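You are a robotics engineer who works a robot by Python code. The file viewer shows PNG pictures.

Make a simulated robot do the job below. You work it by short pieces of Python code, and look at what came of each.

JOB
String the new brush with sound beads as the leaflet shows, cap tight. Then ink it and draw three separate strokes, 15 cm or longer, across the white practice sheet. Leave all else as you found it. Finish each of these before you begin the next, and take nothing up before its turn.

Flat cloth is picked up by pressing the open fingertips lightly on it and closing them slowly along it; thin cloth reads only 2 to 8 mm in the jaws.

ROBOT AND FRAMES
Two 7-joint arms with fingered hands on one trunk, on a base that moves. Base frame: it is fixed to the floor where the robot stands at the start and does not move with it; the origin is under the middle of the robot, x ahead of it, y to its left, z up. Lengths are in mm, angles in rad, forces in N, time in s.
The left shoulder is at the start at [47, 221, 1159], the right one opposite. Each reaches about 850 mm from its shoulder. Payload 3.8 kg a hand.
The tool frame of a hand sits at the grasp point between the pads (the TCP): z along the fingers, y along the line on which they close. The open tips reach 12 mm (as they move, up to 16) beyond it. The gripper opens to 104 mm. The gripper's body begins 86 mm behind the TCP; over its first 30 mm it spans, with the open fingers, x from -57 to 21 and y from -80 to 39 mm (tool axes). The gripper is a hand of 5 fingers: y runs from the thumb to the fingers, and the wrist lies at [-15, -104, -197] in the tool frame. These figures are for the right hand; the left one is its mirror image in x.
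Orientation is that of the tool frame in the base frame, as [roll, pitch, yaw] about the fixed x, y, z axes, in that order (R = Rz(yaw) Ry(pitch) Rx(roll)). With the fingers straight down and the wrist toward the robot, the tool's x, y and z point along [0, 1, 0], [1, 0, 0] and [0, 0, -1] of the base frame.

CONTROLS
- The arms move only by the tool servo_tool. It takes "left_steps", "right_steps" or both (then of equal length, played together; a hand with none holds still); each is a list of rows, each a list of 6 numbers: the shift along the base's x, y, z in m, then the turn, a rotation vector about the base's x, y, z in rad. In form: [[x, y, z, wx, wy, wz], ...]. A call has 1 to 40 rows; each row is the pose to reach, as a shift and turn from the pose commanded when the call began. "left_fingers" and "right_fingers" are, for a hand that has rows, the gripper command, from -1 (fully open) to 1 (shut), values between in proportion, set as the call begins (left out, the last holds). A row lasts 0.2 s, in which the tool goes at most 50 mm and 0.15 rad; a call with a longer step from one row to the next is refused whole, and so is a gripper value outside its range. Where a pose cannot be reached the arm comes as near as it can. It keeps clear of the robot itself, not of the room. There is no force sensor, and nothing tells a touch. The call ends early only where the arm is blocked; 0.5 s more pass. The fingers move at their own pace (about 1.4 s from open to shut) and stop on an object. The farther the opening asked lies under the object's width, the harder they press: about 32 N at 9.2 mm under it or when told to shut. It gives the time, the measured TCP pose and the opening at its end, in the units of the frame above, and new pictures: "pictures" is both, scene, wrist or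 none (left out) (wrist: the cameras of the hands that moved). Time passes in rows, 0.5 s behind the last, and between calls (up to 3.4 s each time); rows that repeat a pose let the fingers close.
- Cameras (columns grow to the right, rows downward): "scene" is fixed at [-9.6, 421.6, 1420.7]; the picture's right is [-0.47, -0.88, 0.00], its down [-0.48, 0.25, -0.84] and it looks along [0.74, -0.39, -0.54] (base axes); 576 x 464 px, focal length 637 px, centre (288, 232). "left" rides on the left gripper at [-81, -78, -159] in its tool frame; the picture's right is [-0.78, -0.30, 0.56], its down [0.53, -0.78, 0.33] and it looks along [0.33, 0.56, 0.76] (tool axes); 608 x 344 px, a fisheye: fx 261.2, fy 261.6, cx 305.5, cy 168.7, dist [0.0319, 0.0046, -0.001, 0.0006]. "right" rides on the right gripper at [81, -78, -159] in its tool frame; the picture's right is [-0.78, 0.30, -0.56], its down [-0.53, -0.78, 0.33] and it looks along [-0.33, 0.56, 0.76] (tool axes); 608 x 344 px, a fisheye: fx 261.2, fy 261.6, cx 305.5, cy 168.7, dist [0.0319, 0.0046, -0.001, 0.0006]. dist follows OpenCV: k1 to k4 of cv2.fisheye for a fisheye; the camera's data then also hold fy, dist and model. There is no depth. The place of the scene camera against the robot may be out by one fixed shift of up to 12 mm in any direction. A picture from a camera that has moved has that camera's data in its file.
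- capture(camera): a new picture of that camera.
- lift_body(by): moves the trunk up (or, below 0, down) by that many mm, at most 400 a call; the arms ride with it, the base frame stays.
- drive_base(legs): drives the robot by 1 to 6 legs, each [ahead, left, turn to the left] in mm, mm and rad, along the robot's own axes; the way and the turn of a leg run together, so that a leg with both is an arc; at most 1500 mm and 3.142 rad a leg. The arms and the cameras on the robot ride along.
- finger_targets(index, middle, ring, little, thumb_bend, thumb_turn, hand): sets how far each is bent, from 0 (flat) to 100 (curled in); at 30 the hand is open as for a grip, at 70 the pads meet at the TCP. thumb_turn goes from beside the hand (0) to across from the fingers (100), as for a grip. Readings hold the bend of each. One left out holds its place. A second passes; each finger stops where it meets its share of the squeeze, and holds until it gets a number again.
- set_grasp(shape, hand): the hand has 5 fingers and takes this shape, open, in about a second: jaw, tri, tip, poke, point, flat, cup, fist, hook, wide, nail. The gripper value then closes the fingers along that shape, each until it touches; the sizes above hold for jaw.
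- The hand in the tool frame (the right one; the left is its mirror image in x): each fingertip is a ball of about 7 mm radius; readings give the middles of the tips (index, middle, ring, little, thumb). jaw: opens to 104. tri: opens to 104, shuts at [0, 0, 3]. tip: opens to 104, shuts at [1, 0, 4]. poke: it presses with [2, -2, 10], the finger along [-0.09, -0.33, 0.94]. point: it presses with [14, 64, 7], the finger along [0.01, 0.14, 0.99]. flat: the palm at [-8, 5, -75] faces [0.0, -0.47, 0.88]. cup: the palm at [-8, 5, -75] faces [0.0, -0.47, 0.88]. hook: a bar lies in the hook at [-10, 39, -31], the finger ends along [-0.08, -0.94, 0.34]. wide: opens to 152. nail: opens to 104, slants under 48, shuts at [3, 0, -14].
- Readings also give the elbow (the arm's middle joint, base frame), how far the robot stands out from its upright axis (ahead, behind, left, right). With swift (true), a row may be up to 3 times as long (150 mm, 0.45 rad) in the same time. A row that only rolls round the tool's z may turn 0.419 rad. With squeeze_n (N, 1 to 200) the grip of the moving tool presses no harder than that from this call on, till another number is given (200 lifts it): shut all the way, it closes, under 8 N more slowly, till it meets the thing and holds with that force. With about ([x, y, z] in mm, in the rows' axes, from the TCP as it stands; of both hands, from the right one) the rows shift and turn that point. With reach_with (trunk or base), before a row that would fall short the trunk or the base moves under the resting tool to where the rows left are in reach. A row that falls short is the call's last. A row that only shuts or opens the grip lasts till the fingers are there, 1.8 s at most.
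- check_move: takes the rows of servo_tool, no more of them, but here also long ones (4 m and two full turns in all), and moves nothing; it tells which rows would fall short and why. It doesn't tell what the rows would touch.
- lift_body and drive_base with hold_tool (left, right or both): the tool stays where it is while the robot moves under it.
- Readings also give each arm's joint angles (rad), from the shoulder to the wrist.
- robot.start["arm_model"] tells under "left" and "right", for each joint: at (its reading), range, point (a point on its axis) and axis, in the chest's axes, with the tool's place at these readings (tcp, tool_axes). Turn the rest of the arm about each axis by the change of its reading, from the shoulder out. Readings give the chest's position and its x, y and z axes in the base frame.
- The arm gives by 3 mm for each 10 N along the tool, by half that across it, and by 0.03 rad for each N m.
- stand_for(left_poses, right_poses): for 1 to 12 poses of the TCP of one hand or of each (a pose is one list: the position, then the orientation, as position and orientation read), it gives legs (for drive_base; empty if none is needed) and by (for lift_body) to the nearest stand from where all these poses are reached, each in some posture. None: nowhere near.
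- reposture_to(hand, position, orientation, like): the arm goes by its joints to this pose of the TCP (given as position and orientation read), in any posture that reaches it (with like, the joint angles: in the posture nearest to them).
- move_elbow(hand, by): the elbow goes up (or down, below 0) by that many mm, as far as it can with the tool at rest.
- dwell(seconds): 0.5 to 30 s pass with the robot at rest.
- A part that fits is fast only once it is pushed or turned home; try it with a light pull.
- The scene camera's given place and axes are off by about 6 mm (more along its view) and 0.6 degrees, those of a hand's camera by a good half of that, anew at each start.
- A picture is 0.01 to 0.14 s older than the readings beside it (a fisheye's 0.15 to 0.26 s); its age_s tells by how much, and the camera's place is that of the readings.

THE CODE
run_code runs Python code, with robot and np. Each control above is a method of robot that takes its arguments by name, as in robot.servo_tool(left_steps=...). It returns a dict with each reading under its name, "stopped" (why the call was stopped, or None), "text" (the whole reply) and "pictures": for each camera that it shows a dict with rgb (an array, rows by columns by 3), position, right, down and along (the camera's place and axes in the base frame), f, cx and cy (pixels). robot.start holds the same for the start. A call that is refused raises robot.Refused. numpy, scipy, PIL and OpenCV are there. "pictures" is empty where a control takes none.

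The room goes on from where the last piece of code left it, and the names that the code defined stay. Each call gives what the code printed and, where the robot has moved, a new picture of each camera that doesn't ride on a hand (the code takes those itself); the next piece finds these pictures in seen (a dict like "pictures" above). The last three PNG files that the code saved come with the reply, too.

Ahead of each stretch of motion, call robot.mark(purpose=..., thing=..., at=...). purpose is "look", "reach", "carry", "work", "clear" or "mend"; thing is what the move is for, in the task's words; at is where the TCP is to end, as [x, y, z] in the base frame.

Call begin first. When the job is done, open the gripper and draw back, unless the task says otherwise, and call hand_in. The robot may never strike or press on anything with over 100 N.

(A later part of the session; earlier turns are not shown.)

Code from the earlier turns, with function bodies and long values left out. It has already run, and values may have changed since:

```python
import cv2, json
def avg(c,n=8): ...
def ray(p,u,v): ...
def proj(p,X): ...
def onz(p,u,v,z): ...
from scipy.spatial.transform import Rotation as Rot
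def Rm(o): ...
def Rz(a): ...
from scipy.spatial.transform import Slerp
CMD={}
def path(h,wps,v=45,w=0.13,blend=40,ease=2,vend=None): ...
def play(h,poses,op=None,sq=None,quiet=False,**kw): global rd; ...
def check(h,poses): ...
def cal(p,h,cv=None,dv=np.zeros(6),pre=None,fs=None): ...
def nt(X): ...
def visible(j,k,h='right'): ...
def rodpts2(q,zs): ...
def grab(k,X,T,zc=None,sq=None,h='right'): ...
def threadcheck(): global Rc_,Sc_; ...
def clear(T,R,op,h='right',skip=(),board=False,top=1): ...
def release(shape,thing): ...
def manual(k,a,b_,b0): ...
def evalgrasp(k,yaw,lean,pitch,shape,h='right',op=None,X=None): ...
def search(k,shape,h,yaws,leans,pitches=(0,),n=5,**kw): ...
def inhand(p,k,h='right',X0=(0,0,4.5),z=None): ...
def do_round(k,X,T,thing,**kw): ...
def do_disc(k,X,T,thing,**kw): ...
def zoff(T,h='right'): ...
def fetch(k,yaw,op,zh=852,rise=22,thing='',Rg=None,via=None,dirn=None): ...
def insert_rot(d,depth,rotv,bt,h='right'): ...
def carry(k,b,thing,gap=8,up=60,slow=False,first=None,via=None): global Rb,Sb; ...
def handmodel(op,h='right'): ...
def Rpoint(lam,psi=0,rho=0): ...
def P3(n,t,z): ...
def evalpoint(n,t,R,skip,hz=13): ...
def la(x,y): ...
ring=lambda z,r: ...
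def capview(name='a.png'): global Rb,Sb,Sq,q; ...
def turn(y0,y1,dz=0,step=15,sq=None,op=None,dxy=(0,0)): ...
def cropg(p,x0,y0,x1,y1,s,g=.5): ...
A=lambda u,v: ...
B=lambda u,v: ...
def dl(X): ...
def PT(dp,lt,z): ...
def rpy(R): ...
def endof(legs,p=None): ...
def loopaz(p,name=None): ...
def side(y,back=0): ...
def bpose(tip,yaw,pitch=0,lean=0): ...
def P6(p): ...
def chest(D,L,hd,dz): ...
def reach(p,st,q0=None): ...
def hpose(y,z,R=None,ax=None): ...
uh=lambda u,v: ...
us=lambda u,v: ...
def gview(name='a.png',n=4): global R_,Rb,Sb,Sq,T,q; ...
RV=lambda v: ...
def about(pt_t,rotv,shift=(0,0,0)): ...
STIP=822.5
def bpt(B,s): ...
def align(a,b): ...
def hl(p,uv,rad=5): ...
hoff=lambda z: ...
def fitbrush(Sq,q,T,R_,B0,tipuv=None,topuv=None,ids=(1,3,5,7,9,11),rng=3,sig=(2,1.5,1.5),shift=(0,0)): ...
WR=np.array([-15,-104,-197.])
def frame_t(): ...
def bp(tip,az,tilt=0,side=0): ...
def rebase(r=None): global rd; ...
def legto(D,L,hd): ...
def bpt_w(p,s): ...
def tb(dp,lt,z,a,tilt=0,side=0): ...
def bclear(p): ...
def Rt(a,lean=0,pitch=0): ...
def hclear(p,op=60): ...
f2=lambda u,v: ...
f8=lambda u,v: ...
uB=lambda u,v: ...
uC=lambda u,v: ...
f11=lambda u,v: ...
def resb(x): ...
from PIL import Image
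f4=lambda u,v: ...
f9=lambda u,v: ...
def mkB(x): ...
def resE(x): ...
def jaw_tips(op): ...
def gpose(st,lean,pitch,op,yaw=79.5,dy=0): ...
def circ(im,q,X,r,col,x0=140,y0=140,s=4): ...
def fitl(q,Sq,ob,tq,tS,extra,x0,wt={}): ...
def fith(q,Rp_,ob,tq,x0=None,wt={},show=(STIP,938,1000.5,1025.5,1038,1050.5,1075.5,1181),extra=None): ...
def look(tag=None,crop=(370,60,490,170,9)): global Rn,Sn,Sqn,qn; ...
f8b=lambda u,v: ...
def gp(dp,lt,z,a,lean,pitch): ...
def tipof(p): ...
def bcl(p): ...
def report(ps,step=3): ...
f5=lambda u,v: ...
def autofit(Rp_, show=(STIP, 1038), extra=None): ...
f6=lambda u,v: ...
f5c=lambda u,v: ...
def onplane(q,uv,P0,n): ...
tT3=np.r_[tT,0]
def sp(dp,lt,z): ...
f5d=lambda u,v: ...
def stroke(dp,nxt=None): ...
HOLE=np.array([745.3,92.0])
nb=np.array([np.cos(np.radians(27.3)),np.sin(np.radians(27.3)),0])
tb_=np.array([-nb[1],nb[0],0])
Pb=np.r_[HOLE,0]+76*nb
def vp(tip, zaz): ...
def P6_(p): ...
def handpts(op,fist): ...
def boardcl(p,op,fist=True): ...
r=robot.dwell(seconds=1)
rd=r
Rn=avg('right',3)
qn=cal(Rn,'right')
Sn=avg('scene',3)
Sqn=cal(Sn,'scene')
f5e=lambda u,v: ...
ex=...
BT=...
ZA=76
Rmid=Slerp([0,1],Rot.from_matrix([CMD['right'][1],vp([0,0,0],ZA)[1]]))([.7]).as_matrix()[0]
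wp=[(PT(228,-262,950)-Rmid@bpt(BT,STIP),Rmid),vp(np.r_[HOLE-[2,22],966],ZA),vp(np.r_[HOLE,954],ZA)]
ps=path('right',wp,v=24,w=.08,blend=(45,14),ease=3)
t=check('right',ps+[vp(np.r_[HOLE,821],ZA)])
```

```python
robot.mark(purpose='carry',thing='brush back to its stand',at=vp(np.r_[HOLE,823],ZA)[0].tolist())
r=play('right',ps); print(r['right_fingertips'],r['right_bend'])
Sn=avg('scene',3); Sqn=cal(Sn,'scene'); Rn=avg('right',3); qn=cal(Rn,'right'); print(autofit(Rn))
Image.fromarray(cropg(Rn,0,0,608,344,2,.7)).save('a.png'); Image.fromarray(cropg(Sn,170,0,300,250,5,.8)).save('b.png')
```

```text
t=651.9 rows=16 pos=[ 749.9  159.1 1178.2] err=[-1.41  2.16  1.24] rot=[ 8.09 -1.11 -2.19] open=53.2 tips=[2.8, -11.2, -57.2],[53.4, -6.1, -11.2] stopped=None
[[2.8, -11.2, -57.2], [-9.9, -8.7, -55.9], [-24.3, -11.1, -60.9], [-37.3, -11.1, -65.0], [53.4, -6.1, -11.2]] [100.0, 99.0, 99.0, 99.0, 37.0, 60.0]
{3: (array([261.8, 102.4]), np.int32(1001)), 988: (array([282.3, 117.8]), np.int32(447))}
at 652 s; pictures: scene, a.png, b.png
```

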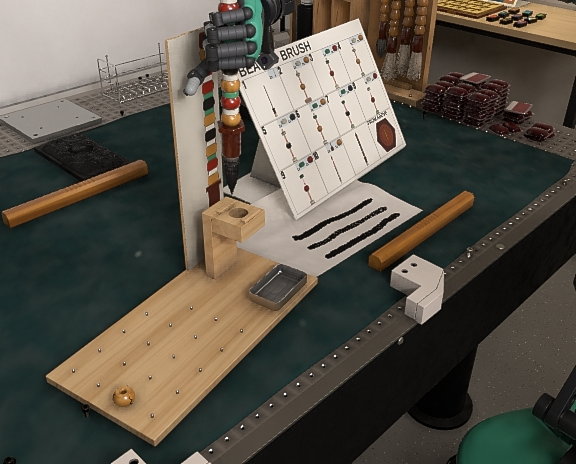

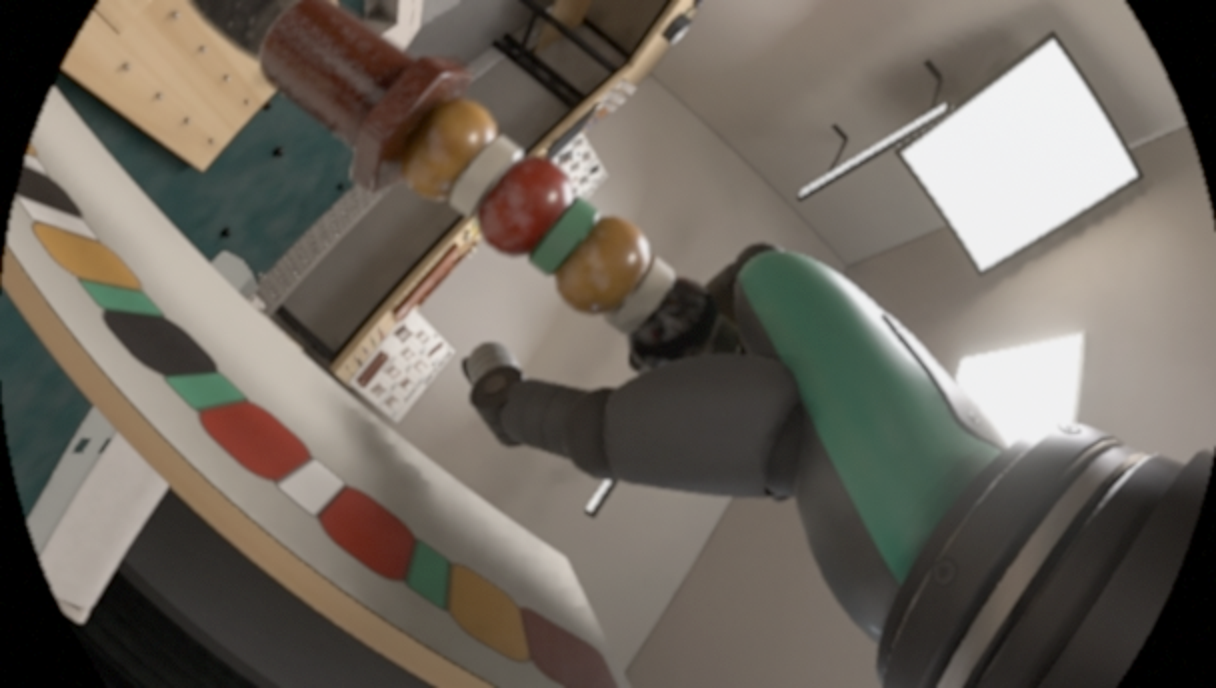

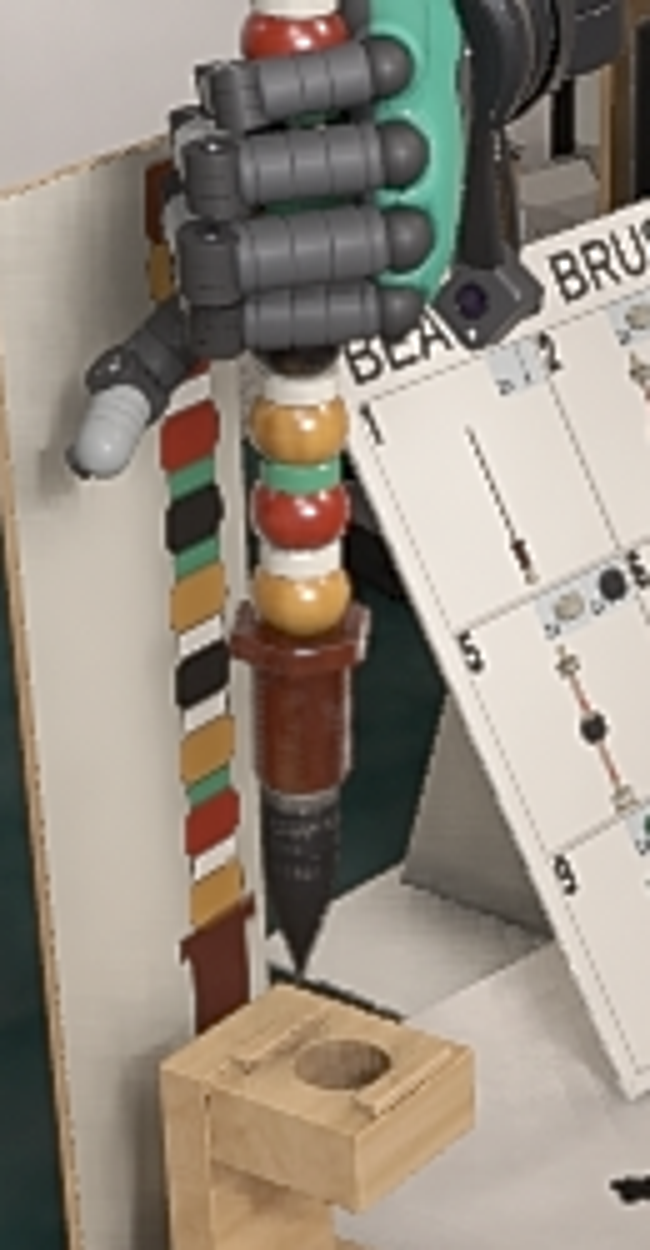

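```python
Sn=avg('scene',2); Sqn=cal(Sn,'scene'); Rn=avg('right',2); qn=cal(Rn,'right'); print(autofit(Rn))
Image.fromarray(cropg(Rn,90,0,390,190,4,.7)).save('a.png'); Image.fromarray(cropg(Sn,190,0,280,240,5,.8)).save('b.png')
```

```text
{3: (array([263., 102.]), np.int32(1015)), 988: (array([283.3, 118.7]), np.int32(479))}
at 656 s; pictures: a.png, b.png
```

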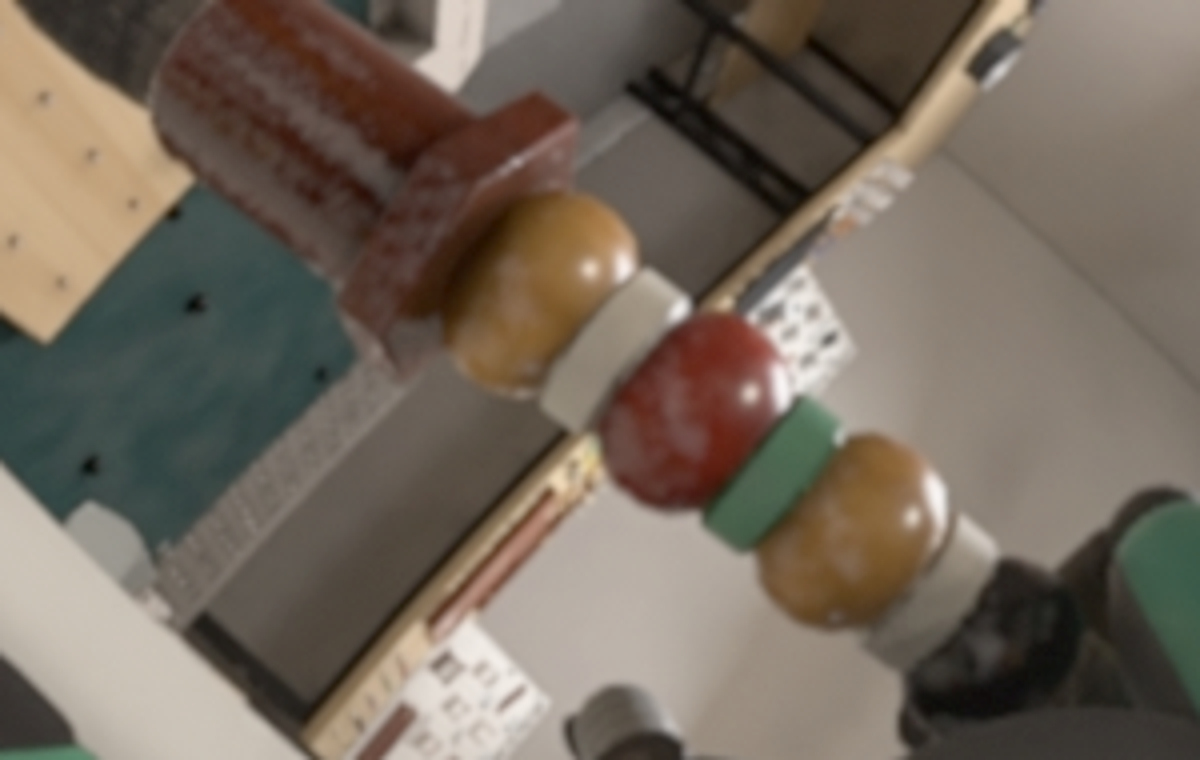

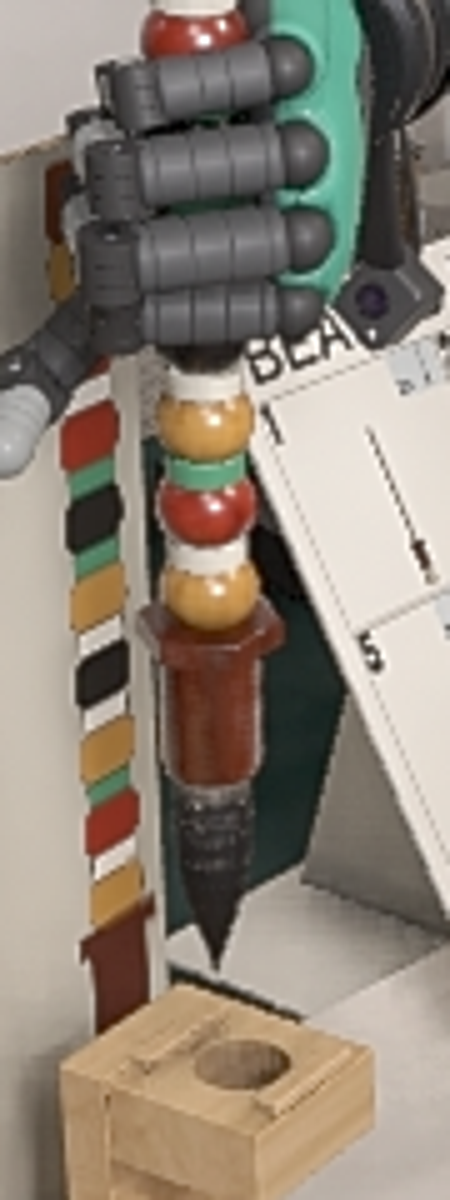

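```python
f4b=lambda u,v:(90+u/4-.375,v/4-.375); f5f=lambda u,v:(190+u/5-.4,v/5-.4)
off=np.array([0,-1.2])  # constant offset seen between the scene camera and the arm
ex=[(Sqn,950.5,f5f(210,590)+off,.6),(Sqn,975.5,f5f(207,508)+off,.6),(Sqn,1000.5,f5f(206,423)+off,.6),(Sqn,1100.5,f5f(193,42)+off,1),(Sqn,STIP,f5f(217,970)+off,.6)]
BT,BW=fith(qn,Rn,{1:f4b(540,292),3:f4b(697,410),5:f4b(852,531)},None,x0=np.r_[10,7,-65,-.1,-.02],extra=ex,show=(STIP,885,1038,1181))
print('hole',dl(np.r_[HOLE,935]),'hole px',proj(Sqn,np.r_[HOLE,935]),'seen',f5f(242,1063))
# hole size and the rails
for uv in[(194,1063),(290,1063),(135,1072),(228,1020),(268,1118),(357,1060)]: print(uv,dl(onz(Sqn,*f5f(*uv),935 if uv[1]==1063 else 939)).round(1))
# the strip board as the hand camera sees it
for uv in[(566,553),(55,85),(350,370)]:
    d=ray(qn,*f2(*uv)); print(uv,dl(qn['position']),dl(onplane(qn,f2(*uv),Pb,nb)),round((onplane(qn,f2(*uv),Pb,nb)-Pb)@tb_))
```

```text
[ 10.8    8.24 -63.81  -0.08  -0.04] [ 0.2 -0.2 -0.  -0.1 -0.2 -0.8 -0.9 -0.8 -0.6 -1.1 -1.  -1.4  0.1 -0.2  0.   0. ]
822.5 tool [225.46  24.97 -54.67] table [ 274.3  -129.61  956.84]
885 tool [163.2   20.12 -57.32] table [ 268.95 -126.4  1019.02]
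1038 tool [ 10.8    8.24 -63.81] table [ 255.86 -118.55 1171.26]
1181 tool [-131.64   -2.86  -69.87] table [ 243.63 -111.22 1313.55]
hole [ 254.16 -120.88  935.  ] hole px [237.89 211.95] seen (238.0, 212.2)
(194, 1063) [ 263.4 -110.2  935. ]
(290, 1063) [ 243.6 -130.9  935. ]
(135, 1072) [266.2 -90.2 939. ]
(228, 1020) [ 270.4 -129.7  939. ]
(268, 1118) [ 219.9 -101.5  939. ]
(357, 1060) [ 226.1 -142.   939. ]
(566, 553) [ 324.6  -238.25 1122.89] [ 321.98  -71.48 1186.11] 36
(55, 85) [ 324.6  -238.25 1122.89] [322.6  -74.65 924.43] 32
(350, 370) [ 324.6  -238.25 1122.89] [ 316.08  -41.12 1090.58] 66
at 656 s; pictures: none, as the robot has not moved
```

```python
e_=np.array(rd['right_position'])-CMD['right'][0]
pA=vp(np.r_[HOLE,946],ZA); pA=(pA[0]-e_*[.5,.5,0],pA[1]); print(boardcl(vp(np.r_[HOLE,823],ZA),0,True),dl(pA[0]+pA[1]@WR))
r=play('right',path('right',[pA],v=6,w=.022,ease=1)); print(r['right_fingertips'],r['right_bend'])
def snap(box=(190,0,280,240)):
    global Rn,qn,Sn,Sqn
    Sn=avg('scene',1); Rn=avg('right',2); Sn=avg('scene',2); Sqn=cal(Sn,'scene'); qn=cal(Rn,'right'); print(autofit(Rn))
    Image.fromarray(cropg(Rn,90,0,390,190,4,.7)).save('a.png'); Image.fromarray(cropg(Sn,*box,5,.8)).save('b.png')
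snap()
```

```text
(17, [6.0, -20.0, -7.0]) [ 329.08 -276.52 1201.56]
t=660.7 rows=6 pos=[ 752.   156.4 1170.7] err=[1.09 1.01 0.51] rot=[12.21  0.05 -3.46] open=55.6 tips=[1.7, -13.2, -59.6],[53.4, -6.1, -11.2] stopped=None
[[1.7, -13.2, -59.6], [-10.5, -8.1, -53.9], [-24.1, -14.5, -59.7], [-35.9, -12.2, -63.5], [53.4, -6.1, -11.2]] [100.0, 98.0, 98.0, 98.0, 37.0, 60.0]
{3: (array([261.9, 102.3]), np.int32(1024)), 988: (array([283. , 118.6]), np.int32(482))}
at 661 s; pictures: scene, a.png, b.png
```

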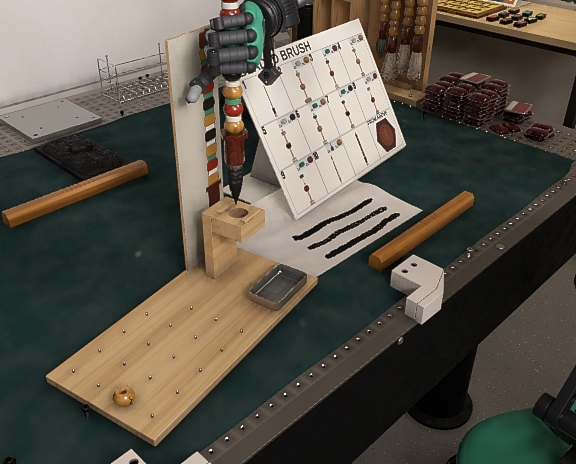

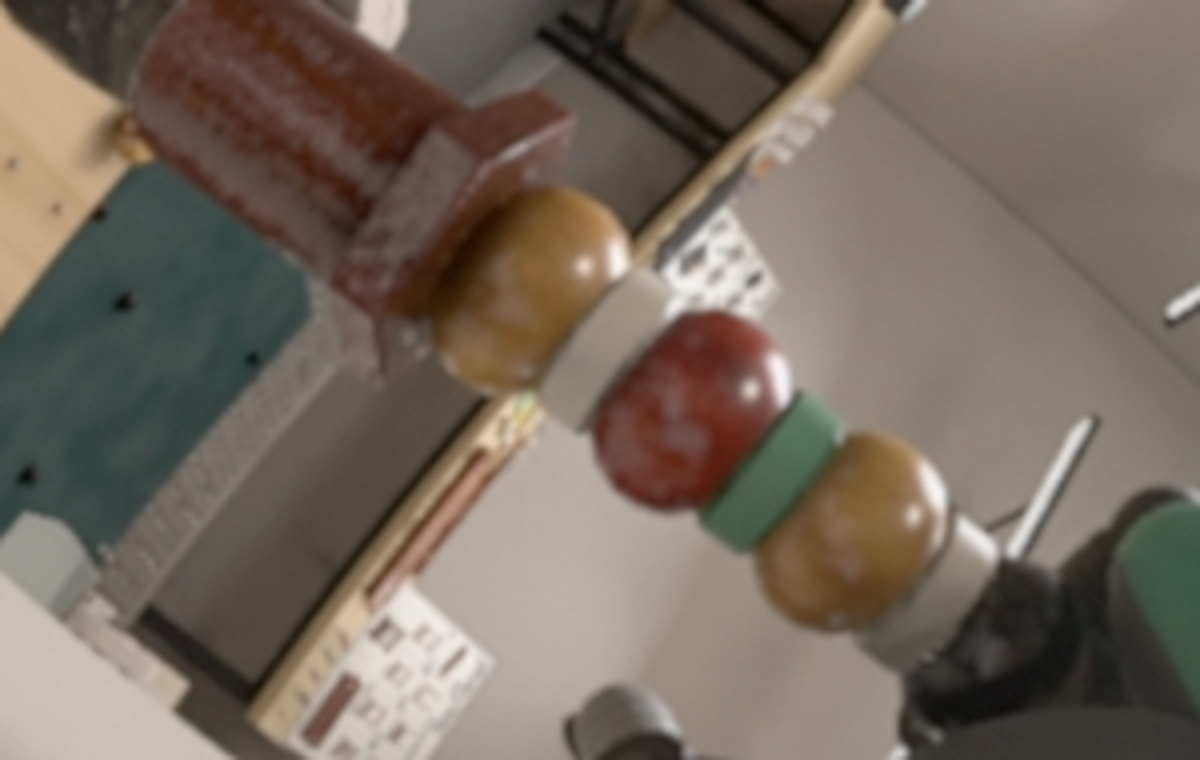

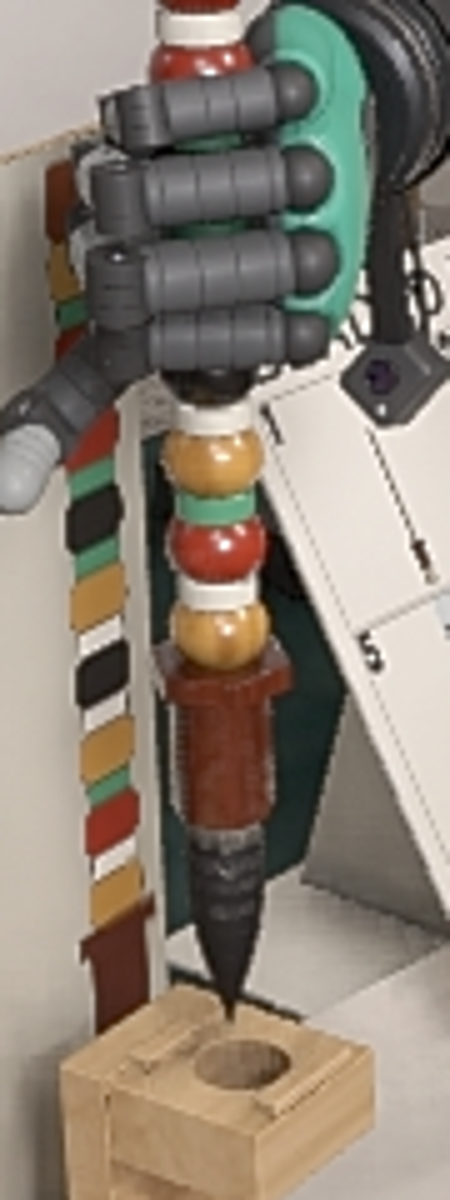

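```python
ex=[(Sqn,950.5,f5f(220,630)+off,.6),(Sqn,975.5,f5f(217,545)+off,.6),(Sqn,1000.5,f5f(213,458)+off,.6),(Sqn,1100.5,f5f(201,75)+off,1),(Sqn,STIP,f5f(230,1022)+off,.6)]
BT,BW=fith(qn,Rn,{1:f4b(532,289),3:f4b(693,410),5:f4b(851,531)},None,x0=np.r_[10,7,-65,-.1,-.02],extra=ex,show=(STIP,885,1038,1181))
d=ray(Sqn,*f5f(230,1022))
for z in(942,944,946,948,950): print(z,dl(onz(Sqn,*f5f(230,1022),z)))
```

```text
[ 11.03   8.01 -64.73  -0.04  -0.02] [-1.1  1.1  0.5  0.7  1.1  0.1  0.7  1.8  0.7  2.2  0.9  2.3  0.1  2.3  2.2  1.1]
822.5 tool [226.36  15.89 -60.92] table [ 262.73 -126.76  943.72]
885 tool [163.91  13.61 -62.03] table [ 260.52 -125.11 1006.16]
1038 tool [ 11.03   8.01 -64.73] table [ 255.11 -121.07 1159.01]
1181 tool [-131.85    2.78  -67.26] table [ 250.06 -117.29 1301.87]
942 [ 265.12 -126.12  942.  ]
944 [ 262.46 -123.94  944.  ]
946 [ 259.8  -121.75  946.  ]
948 [ 257.15 -119.57  948.  ]
950 [ 254.49 -117.38  950.  ]
at 661 s; pictures: none, as the robot has not moved
```

```python
e_=np.array(rd['right_position'])-CMD['right'][0]; er_=Rot.from_matrix(Rm(rd['right_orientation'])@CMD['right'][1].T)
def vq(z,dxy=(0,0)):
    p=vp(np.r_[HOLE+np.array(dxy),z],ZA); Rc=RV(-.5*er_.as_rotvec())@p[1]
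    g=np.array([10,8,-64.]); return (p[0]+p[1]@g-Rc@g-e_*[.5,.5,0],Rc)
ps=path('right',[vq(939),vq(882)],v=9,w=.015,blend=3,ease=2); print(len(ps))
r=play('right',ps); print(r['right_fingertips'],r['right_bend'])
snap()
```

```text
12
t=667.6 rows=12 pos=[ 749.4  156.8 1107.7] err=[-0.25  0.07  0.42] rot=[ 5.31 -3.08 -3.65] open=55.1 tips=[2.4, -13.6, -59.7],[53.4, -6.1, -11.2] stopped=None
[[2.4, -13.6, -59.7], [-10.3, -7.3, -55.7], [-24.5, -13.2, -58.9], [-38.3, -13.7, -63.3], [53.4, -6.1, -11.2]] [100.0, 99.0, 98.0, 98.0, 37.0, 60.0]
{3: (array([268.5, 106.6]), np.int32(1090)), 988: (array([290.8, 123.9]), np.int32(408))}
at 668 s; pictures: scene, a.png, b.png
```

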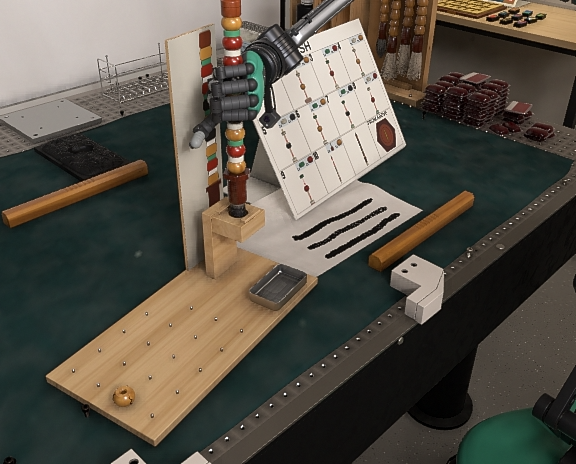

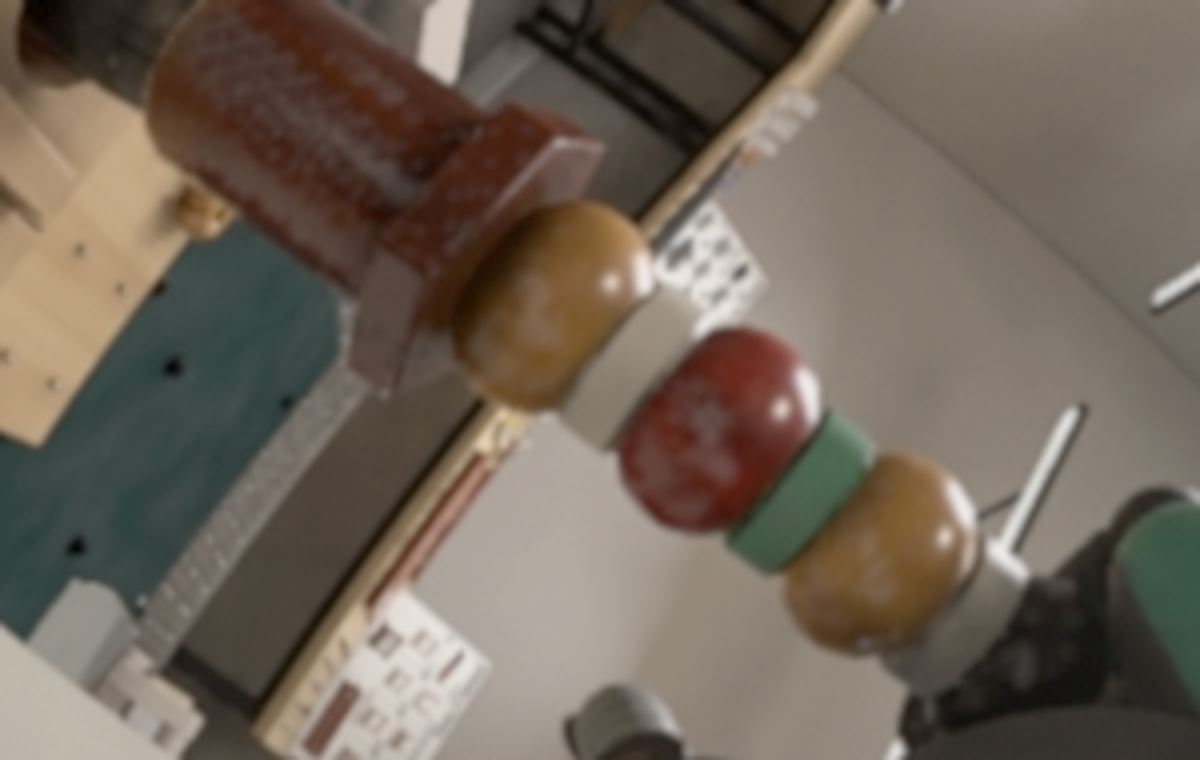

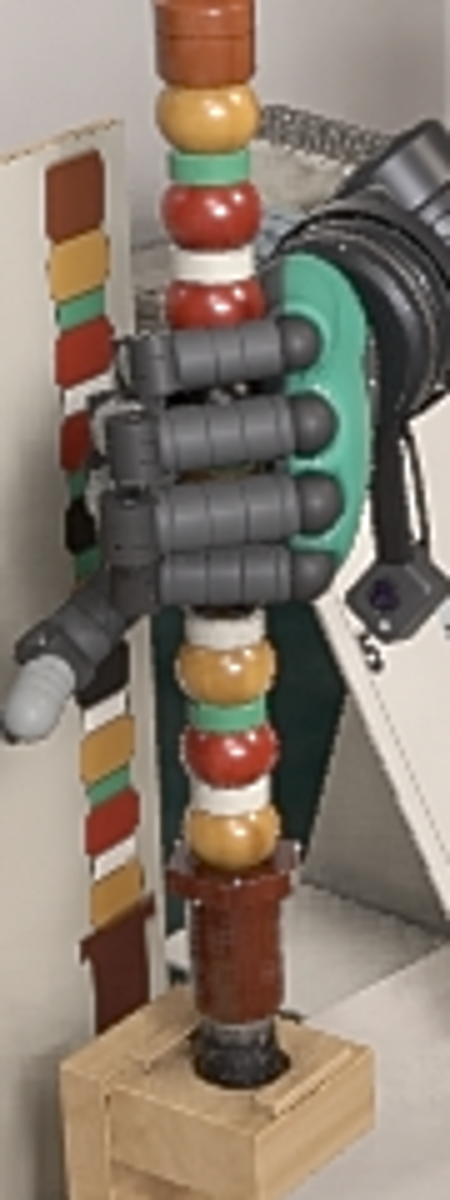

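```python
Sn=avg('scene',8); Sqn=cal(Sn,'scene'); Rn=avg('right',6); qn=cal(Rn,'right'); print(autofit(Rn))
Image.fromarray(cropg(Rn,30,0,210,120,6,.55)).save('a.png'); Image.fromarray(cropg(Sn,200,160,290,280,9,.55)).save('b.png')
ex=[(Sqn,950.5,f5f(232,835),.6),(Sqn,975.5,f5f(230,753),.6),(Sqn,1000.5,f5f(227,672),.6),(Sqn,1125.5,f5f(212,213),.6),(Sqn,1150.5,f5f(208,116),.6)]
BT,BW=fith(qn,Rn,{1:f4b(553,305),3:f4b(720,429),5:f4b(880,553)},None,x0=np.r_[10,7,-65,-.1,-.02],extra=ex,show=(STIP,875,885,1038,1181))
```

```text
{3: (array([268.4, 106.7]), np.int32(1103)), 988: (array([290.5, 124. ]), np.int32(420))}
[  7.46   7.39 -66.22  -0.04  -0.02] [ 0.1  0.7 -0.3 -0.8 -0.4 -3.  -0.  -3.2 -0.3 -2.4 -0.2 -2.8 -0.3 -0.1 -0.1 -0.9]
822.5 tool [222.77  14.89 -61.18] table [ 256.57 -121.97  884.54]
875 tool [170.32  13.06 -62.41] table [ 256.27 -122.04  937.04]
885 tool [160.33  12.72 -62.64] table [ 256.21 -122.06  947.04]
1038 tool [  7.46   7.39 -66.22] table [ 255.33 -122.28 1100.04]
1181 tool [-135.41    2.42  -69.56] table [ 254.51 -122.49 1243.04]
at 668 s; pictures: a.png, b.png
```

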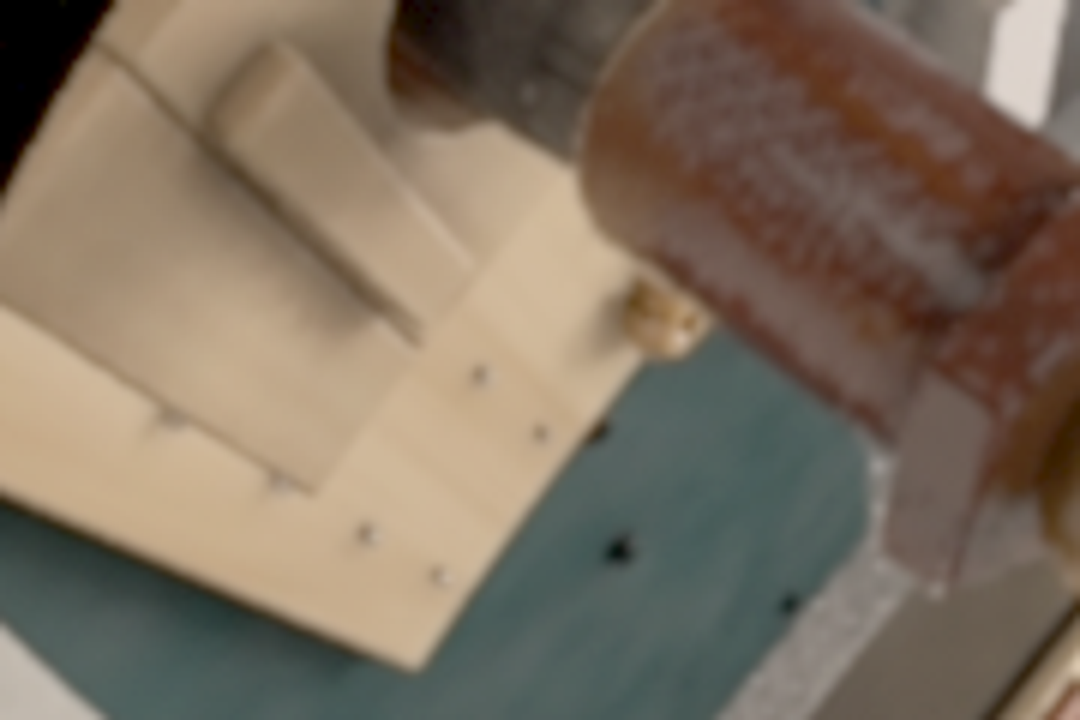

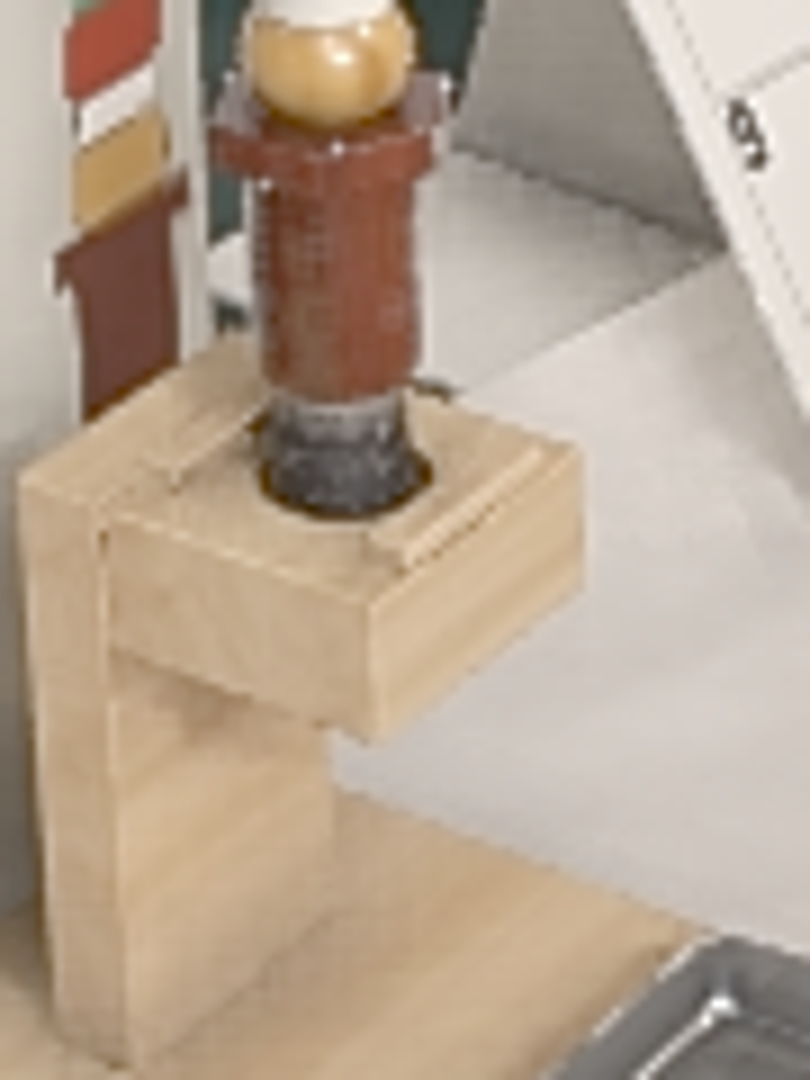

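```python
def hexaz(q,pts,s_):
    C=bpt(BW,s_); out=[]
    for uv in pts:
        X=onplane(q,uv,C,BW[1])-C; out.append((round(np.linalg.norm(X),1),round((np.degrees(np.arctan2(X[1],X[0]))-27.3)%60,1)))
    return out
print('top',hexaz(qn,[f4b(388,395),f4b(425,275),f4b(553,140),f4b(603,147)],942))
print('bottom',hexaz(qn,[f4b(350,365),f4b(382,243),f4b(512,103)],935))
print('(corners at 30 = flats along the rails)')
for za in (62,66,70,76,84,88): 
    p=vp(np.r_[HOLE,823],za); print(za,boardcl(p,0,True),hclear(p,0)[0])
```

```text
top [(np.float64(20.9), np.float64(50.9)), (np.float64(26.4), np.float64(57.8)), (np.float64(21.8), np.float64(7.4)), (np.float64(21.4), np.float64(57.3))]
bottom [(np.float64(19.7), np.float64(3.8)), (np.float64(21.7), np.float64(0.3)), (np.float64(20.3), np.float64(59.4))]
(corners at 30 = flats along the rails)
62 (8, [6.0, -20.0, -7.0]) (92, 'easel', 'wrist')
66 (10, [6.0, -20.0, -7.0]) (82, 'easel', 'wrist')
70 (13, [6.0, -20.0, -7.0]) (73, 'easel', 'wrist')
76 (17, [6.0, -20.0, -7.0]) (60, 'easel', 'wrist')
84 (10, [-15.0, -50.0, -132.0]) (48, 'easel', 'wrist')
88 (4, [-15.0, -50.0, -132.0]) (44, 'easel', 'wrist')
at 668 s; pictures: none, as the robot has not moved
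```

```python
T,R=CMD['right']
sh=np.array([-.6,.2,0])
ps=path('right',[(T+sh+[0,0,-16],R),(T+sh+[0,0,-34],R)],v=5,w=.02,blend=2,ease=1); print(len(ps))
r=play('right',ps); print(r['right_fingertips'],r['right_bend'])
snap((190,20,280,260))
```

```text
8
t=670.0 rows=8 pos=[ 748.9  156.2 1071.8] err=[-0.15 -0.73 -1.48] rot=[ 6.86 -1.55 -3.64] open=56.3 tips=[3.9, -12.8, -60.9],[53.4, -6.1, -11.2] stopped=None
[[3.9, -12.8, -60.9], [-9.9, -7.1, -57.2], [-24.5, -13.2, -58.9], [-39.0, -12.7, -62.5], [53.4, -6.1, -11.2]] [100.0, 100.0, 98.0, 97.0, 37.0, 60.0]
{3: (array([267.7, 108.2]), np.int32(1202)), 988: (array([296.7, 118.4]), np.int32(229))}
at 670 s; pictures: scene, a.png, b.png
```

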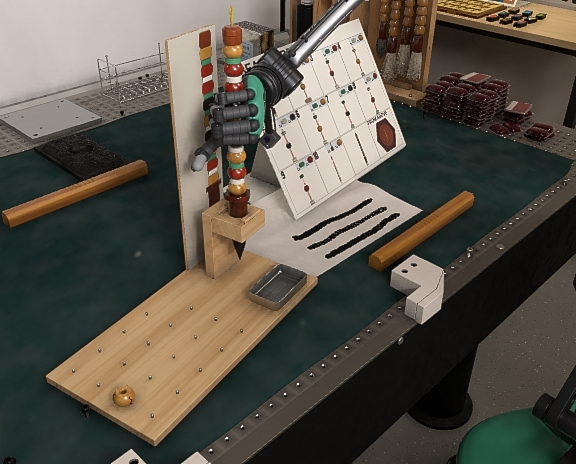

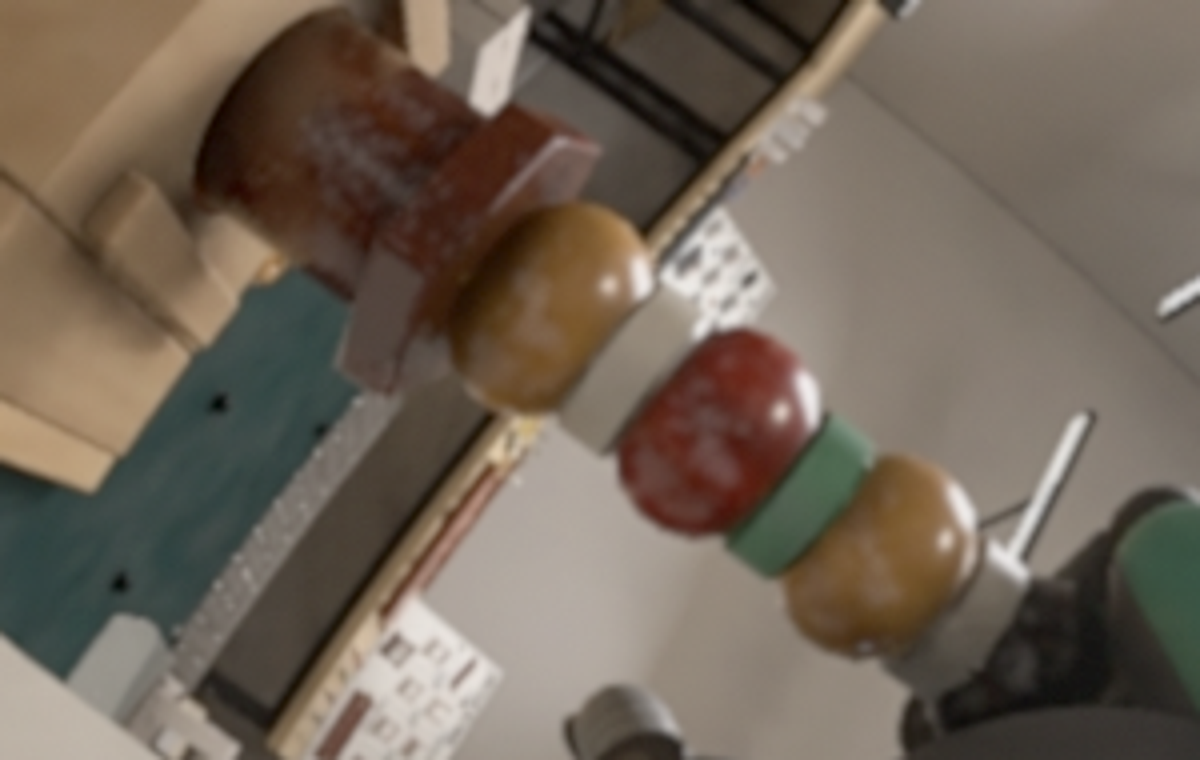

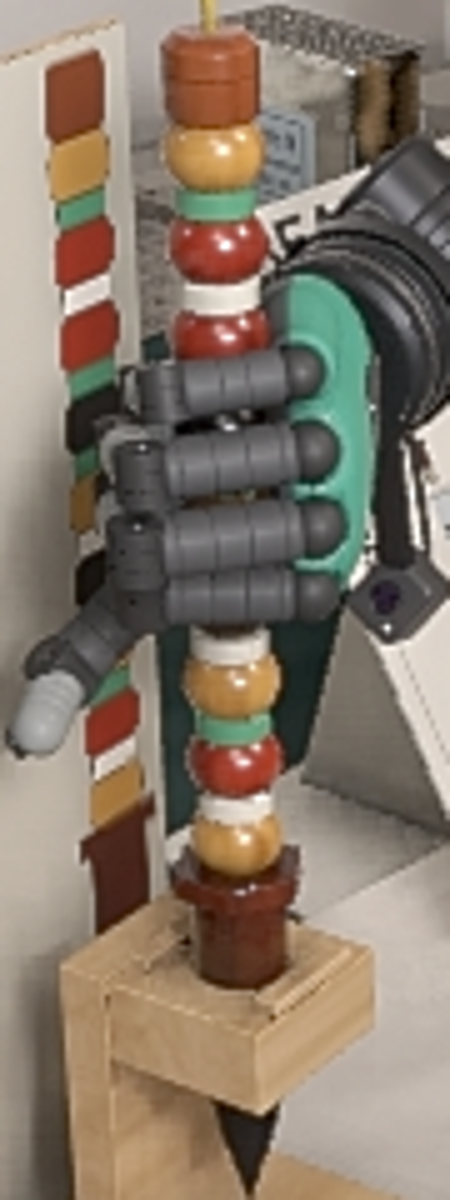

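```python
T,R=CMD['right']; G=np.array([7.5,7.4,-66.2])
def sw(deg,dz,base=None):
    T0,R0_=base or (T,R); C=T0+R0_@G; Rn_=Rz(np.radians(deg))@R0_; return (C+[0,0,dz]-Rn_@G,Rn_)
n=9; fr=(1-np.cos(np.pi*np.arange(1,n+1)/n))/2
ps=[sw(-30*f,-17*f) for f in fr]; t=check('right',ps); print(t); assert t.startswith('every row')
robot.mark(purpose='work',thing='seat the brush in its stand',at=sw(-30,-26)[0].tolist())
r=play('right',ps); print(r['right_fingertips'],r['right_bend'])
snap((190,20,280,260))
```

```text
every row is in reach
right fingertips at the last pose, as now bent (base frame): [[765.0, 86.0, 1054.0], [762.0, 93.0, 1067.0], [766.0, 89.0, 1081.0], [763.0, 86.0, 1096.0], [783.0, 132.0, 1003.0]]
t=672.4 rows=9 pos=[ 781.8  146.  1054.6] err=[ 0.03  0.17 -1.68] rot=[ 7.54 -2.94 -3.05] open=55.8 tips=[3.9, -12.8, -60.9],[53.4, -6.1, -11.2] stopped=None
[[3.9, -12.8, -60.9], [-10.2, -7.5, -56.1], [-24.5, -13.2, -58.9], [-38.8, -12.6, -63.0], [53.4, -6.1, -11.2]] [100.0, 99.0, 98.0, 97.0, 37.0, 60.0]
{3: (array([268. , 106.9]), np.int32(1248)), 988: (array([291.4, 124. ]), np.int32(503))}
at 672 s; pictures: scene, a.png, b.png
```

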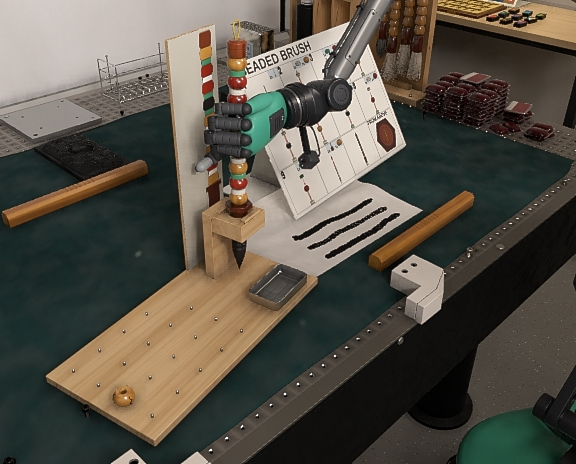

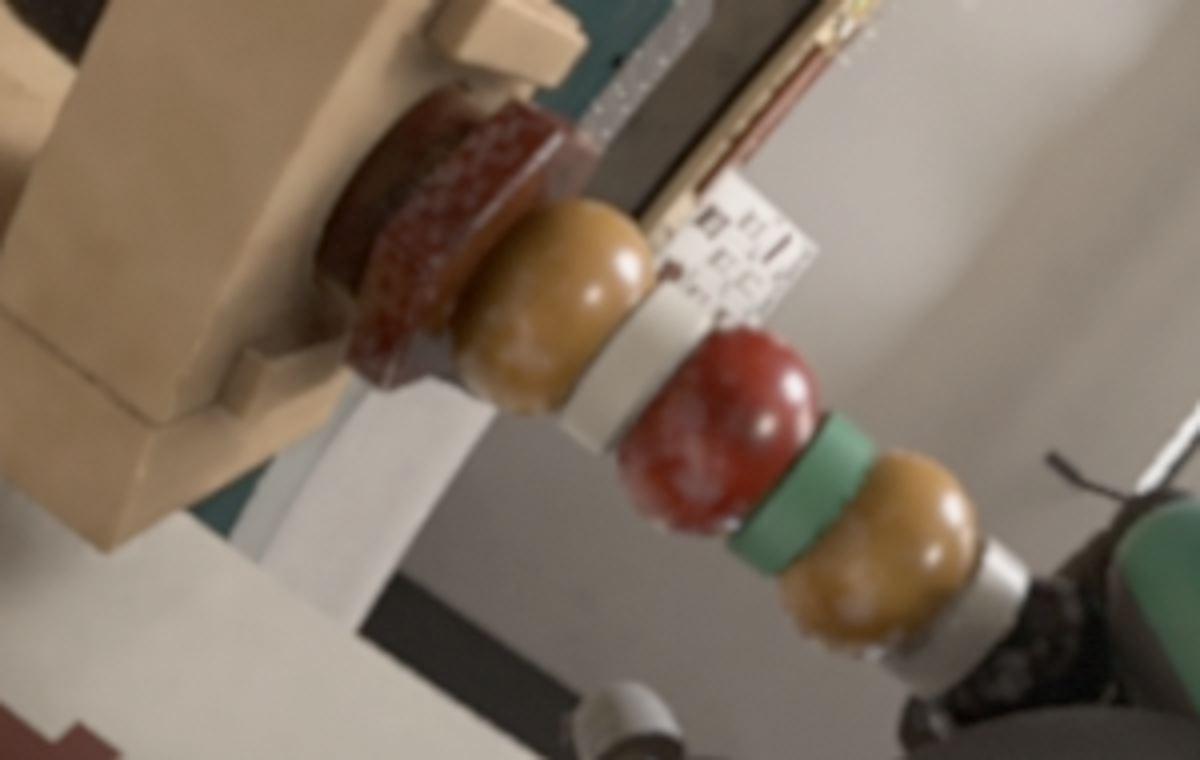

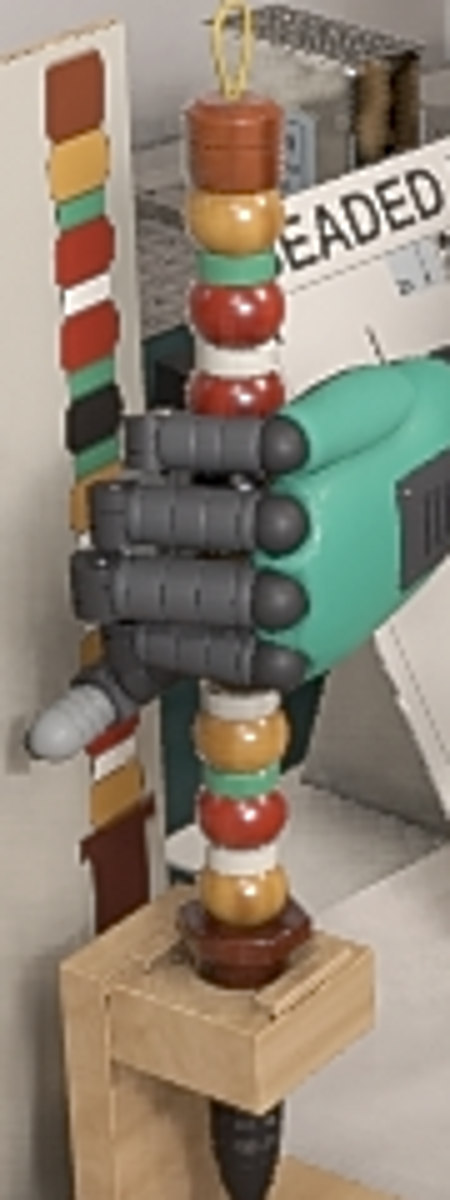

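```python
f5g=lambda u,v:(190+u/5-.4,20+v/5-.4)
ex=[(Sqn,950.5,f5g(245,895),.6),(Sqn,975.5,f5g(243,815),.6),(Sqn,1000.5,f5g(241,736),.6),(Sqn,1125.5,f5g(237,314),.6),(Sqn,1150.5,f5g(235,222),.6)]
BT,BW=fith(qn,Rn,{1:f4b(556,304),3:f4b(719,429),5:f4b(879,551)},None,x0=np.r_[10,7,-65,-.1,-.02],extra=ex,show=(STIP,935,1038,1181))
print('top',hexaz(qn,[f4b(385,388),f4b(425,275),f4b(557,135),f4b(598,152)],942))
print('bottom',hexaz(qn,[f4b(347,360),f4b(378,243),f4b(512,100)],935))
im=cropg(Sn,215,185,265,225,20,.6).copy(); C=bpt(BW,942); C[:2]=HOLE
for a0,col in((30,(0,255,255)),):
    a=np.radians(27.3+a0+60*np.arange(7)); uv=proj(Sqn,C+21.3*np.stack([np.cos(a),np.sin(a),0*a],1)); cv2.polylines(im,[np.int32((uv-[215,185]+.5)*20)],False,col,1,cv2.LINE_AA)
Image.fromarray(im).save('b.png')
```

```text
[  7.78   5.02 -68.12  -0.06  -0.04] [-1.6  0.1 -0.1 -1.1  0.6 -0.8 -1.  -2.7 -0.6 -1.3 -0.2 -1.  -0.4 -2.5 -0.1 -2.9]
822.5 tool [222.71  18.06 -59.43] table [ 253.8  -117.91  832.41]
935 tool [110.51  11.26 -63.97] table [ 253.86 -121.51  944.85]
1038 tool [  7.78   5.02 -68.12] table [ 253.92 -124.81 1047.8 ]
1181 tool [-134.84   -3.63  -73.88] table [ 254.   -129.39 1190.72]
top [(np.float64(20.9), np.float64(19.1)), (np.float64(23.1), np.float64(30.2)), (np.float64(20.7), np.float64(32.1)), (np.float64(19.7), np.float64(29.3))]
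bottom [(np.float64(19.9), np.float64(31.5)), (np.float64(20.6), np.float64(32.6)), (np.float64(20.0), np.float64(27.9))]
at 672 s; pictures: b.png
```

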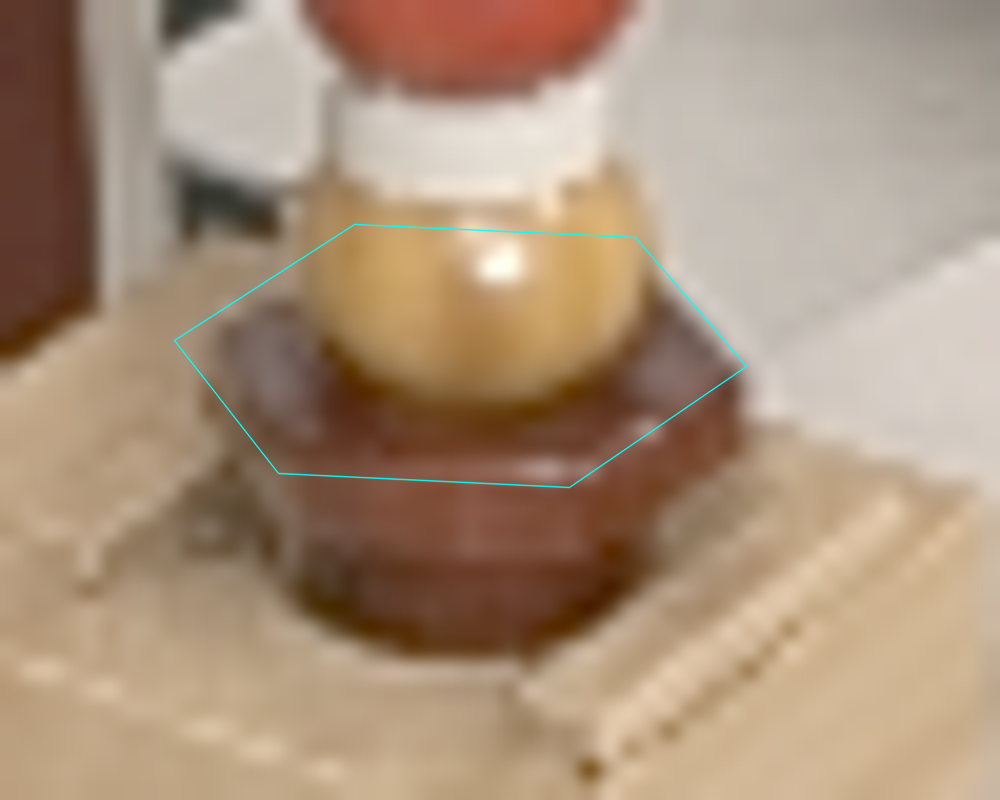

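```python
T,R=CMD['right']; sh=3*tT3
ps=path('right',[(T+sh+[0,0,-3],R),(T+sh+[0,0,-11],R)],v=3,w=.02,blend=1,ease=1); print(len(ps))
r=play('right',ps); print(r['right_fingertips'],r['right_bend'])
snap((190,20,280,280))
Image.fromarray(cropg(Sn,215,185,265,225,20,.6)).save('c.png')
```

```text
6
t=673.8 rows=6 pos=[ 780.7  149.  1049.2] err=[-0.23  0.29  3.92] rot=[-1.25 -0.53 -1.18] open=56.7 tips=[3.4, -13.4, -62.1],[53.4, -6.1, -11.2] stopped=None
[[3.4, -13.4, -62.1], [-9.5, -6.2, -57.2], [-24.5, -13.2, -58.9], [-38.8, -12.6, -63.0], [53.4, -6.1, -11.2]] [100.0, 100.0, 98.0, 97.0, 37.0, 60.0]
{3: (array([268., 108.]), np.int32(1304)), 988: (array([291.5, 124.6]), np.int32(512))}
at 674 s; pictures: scene, a.png, b.png, c.png
```

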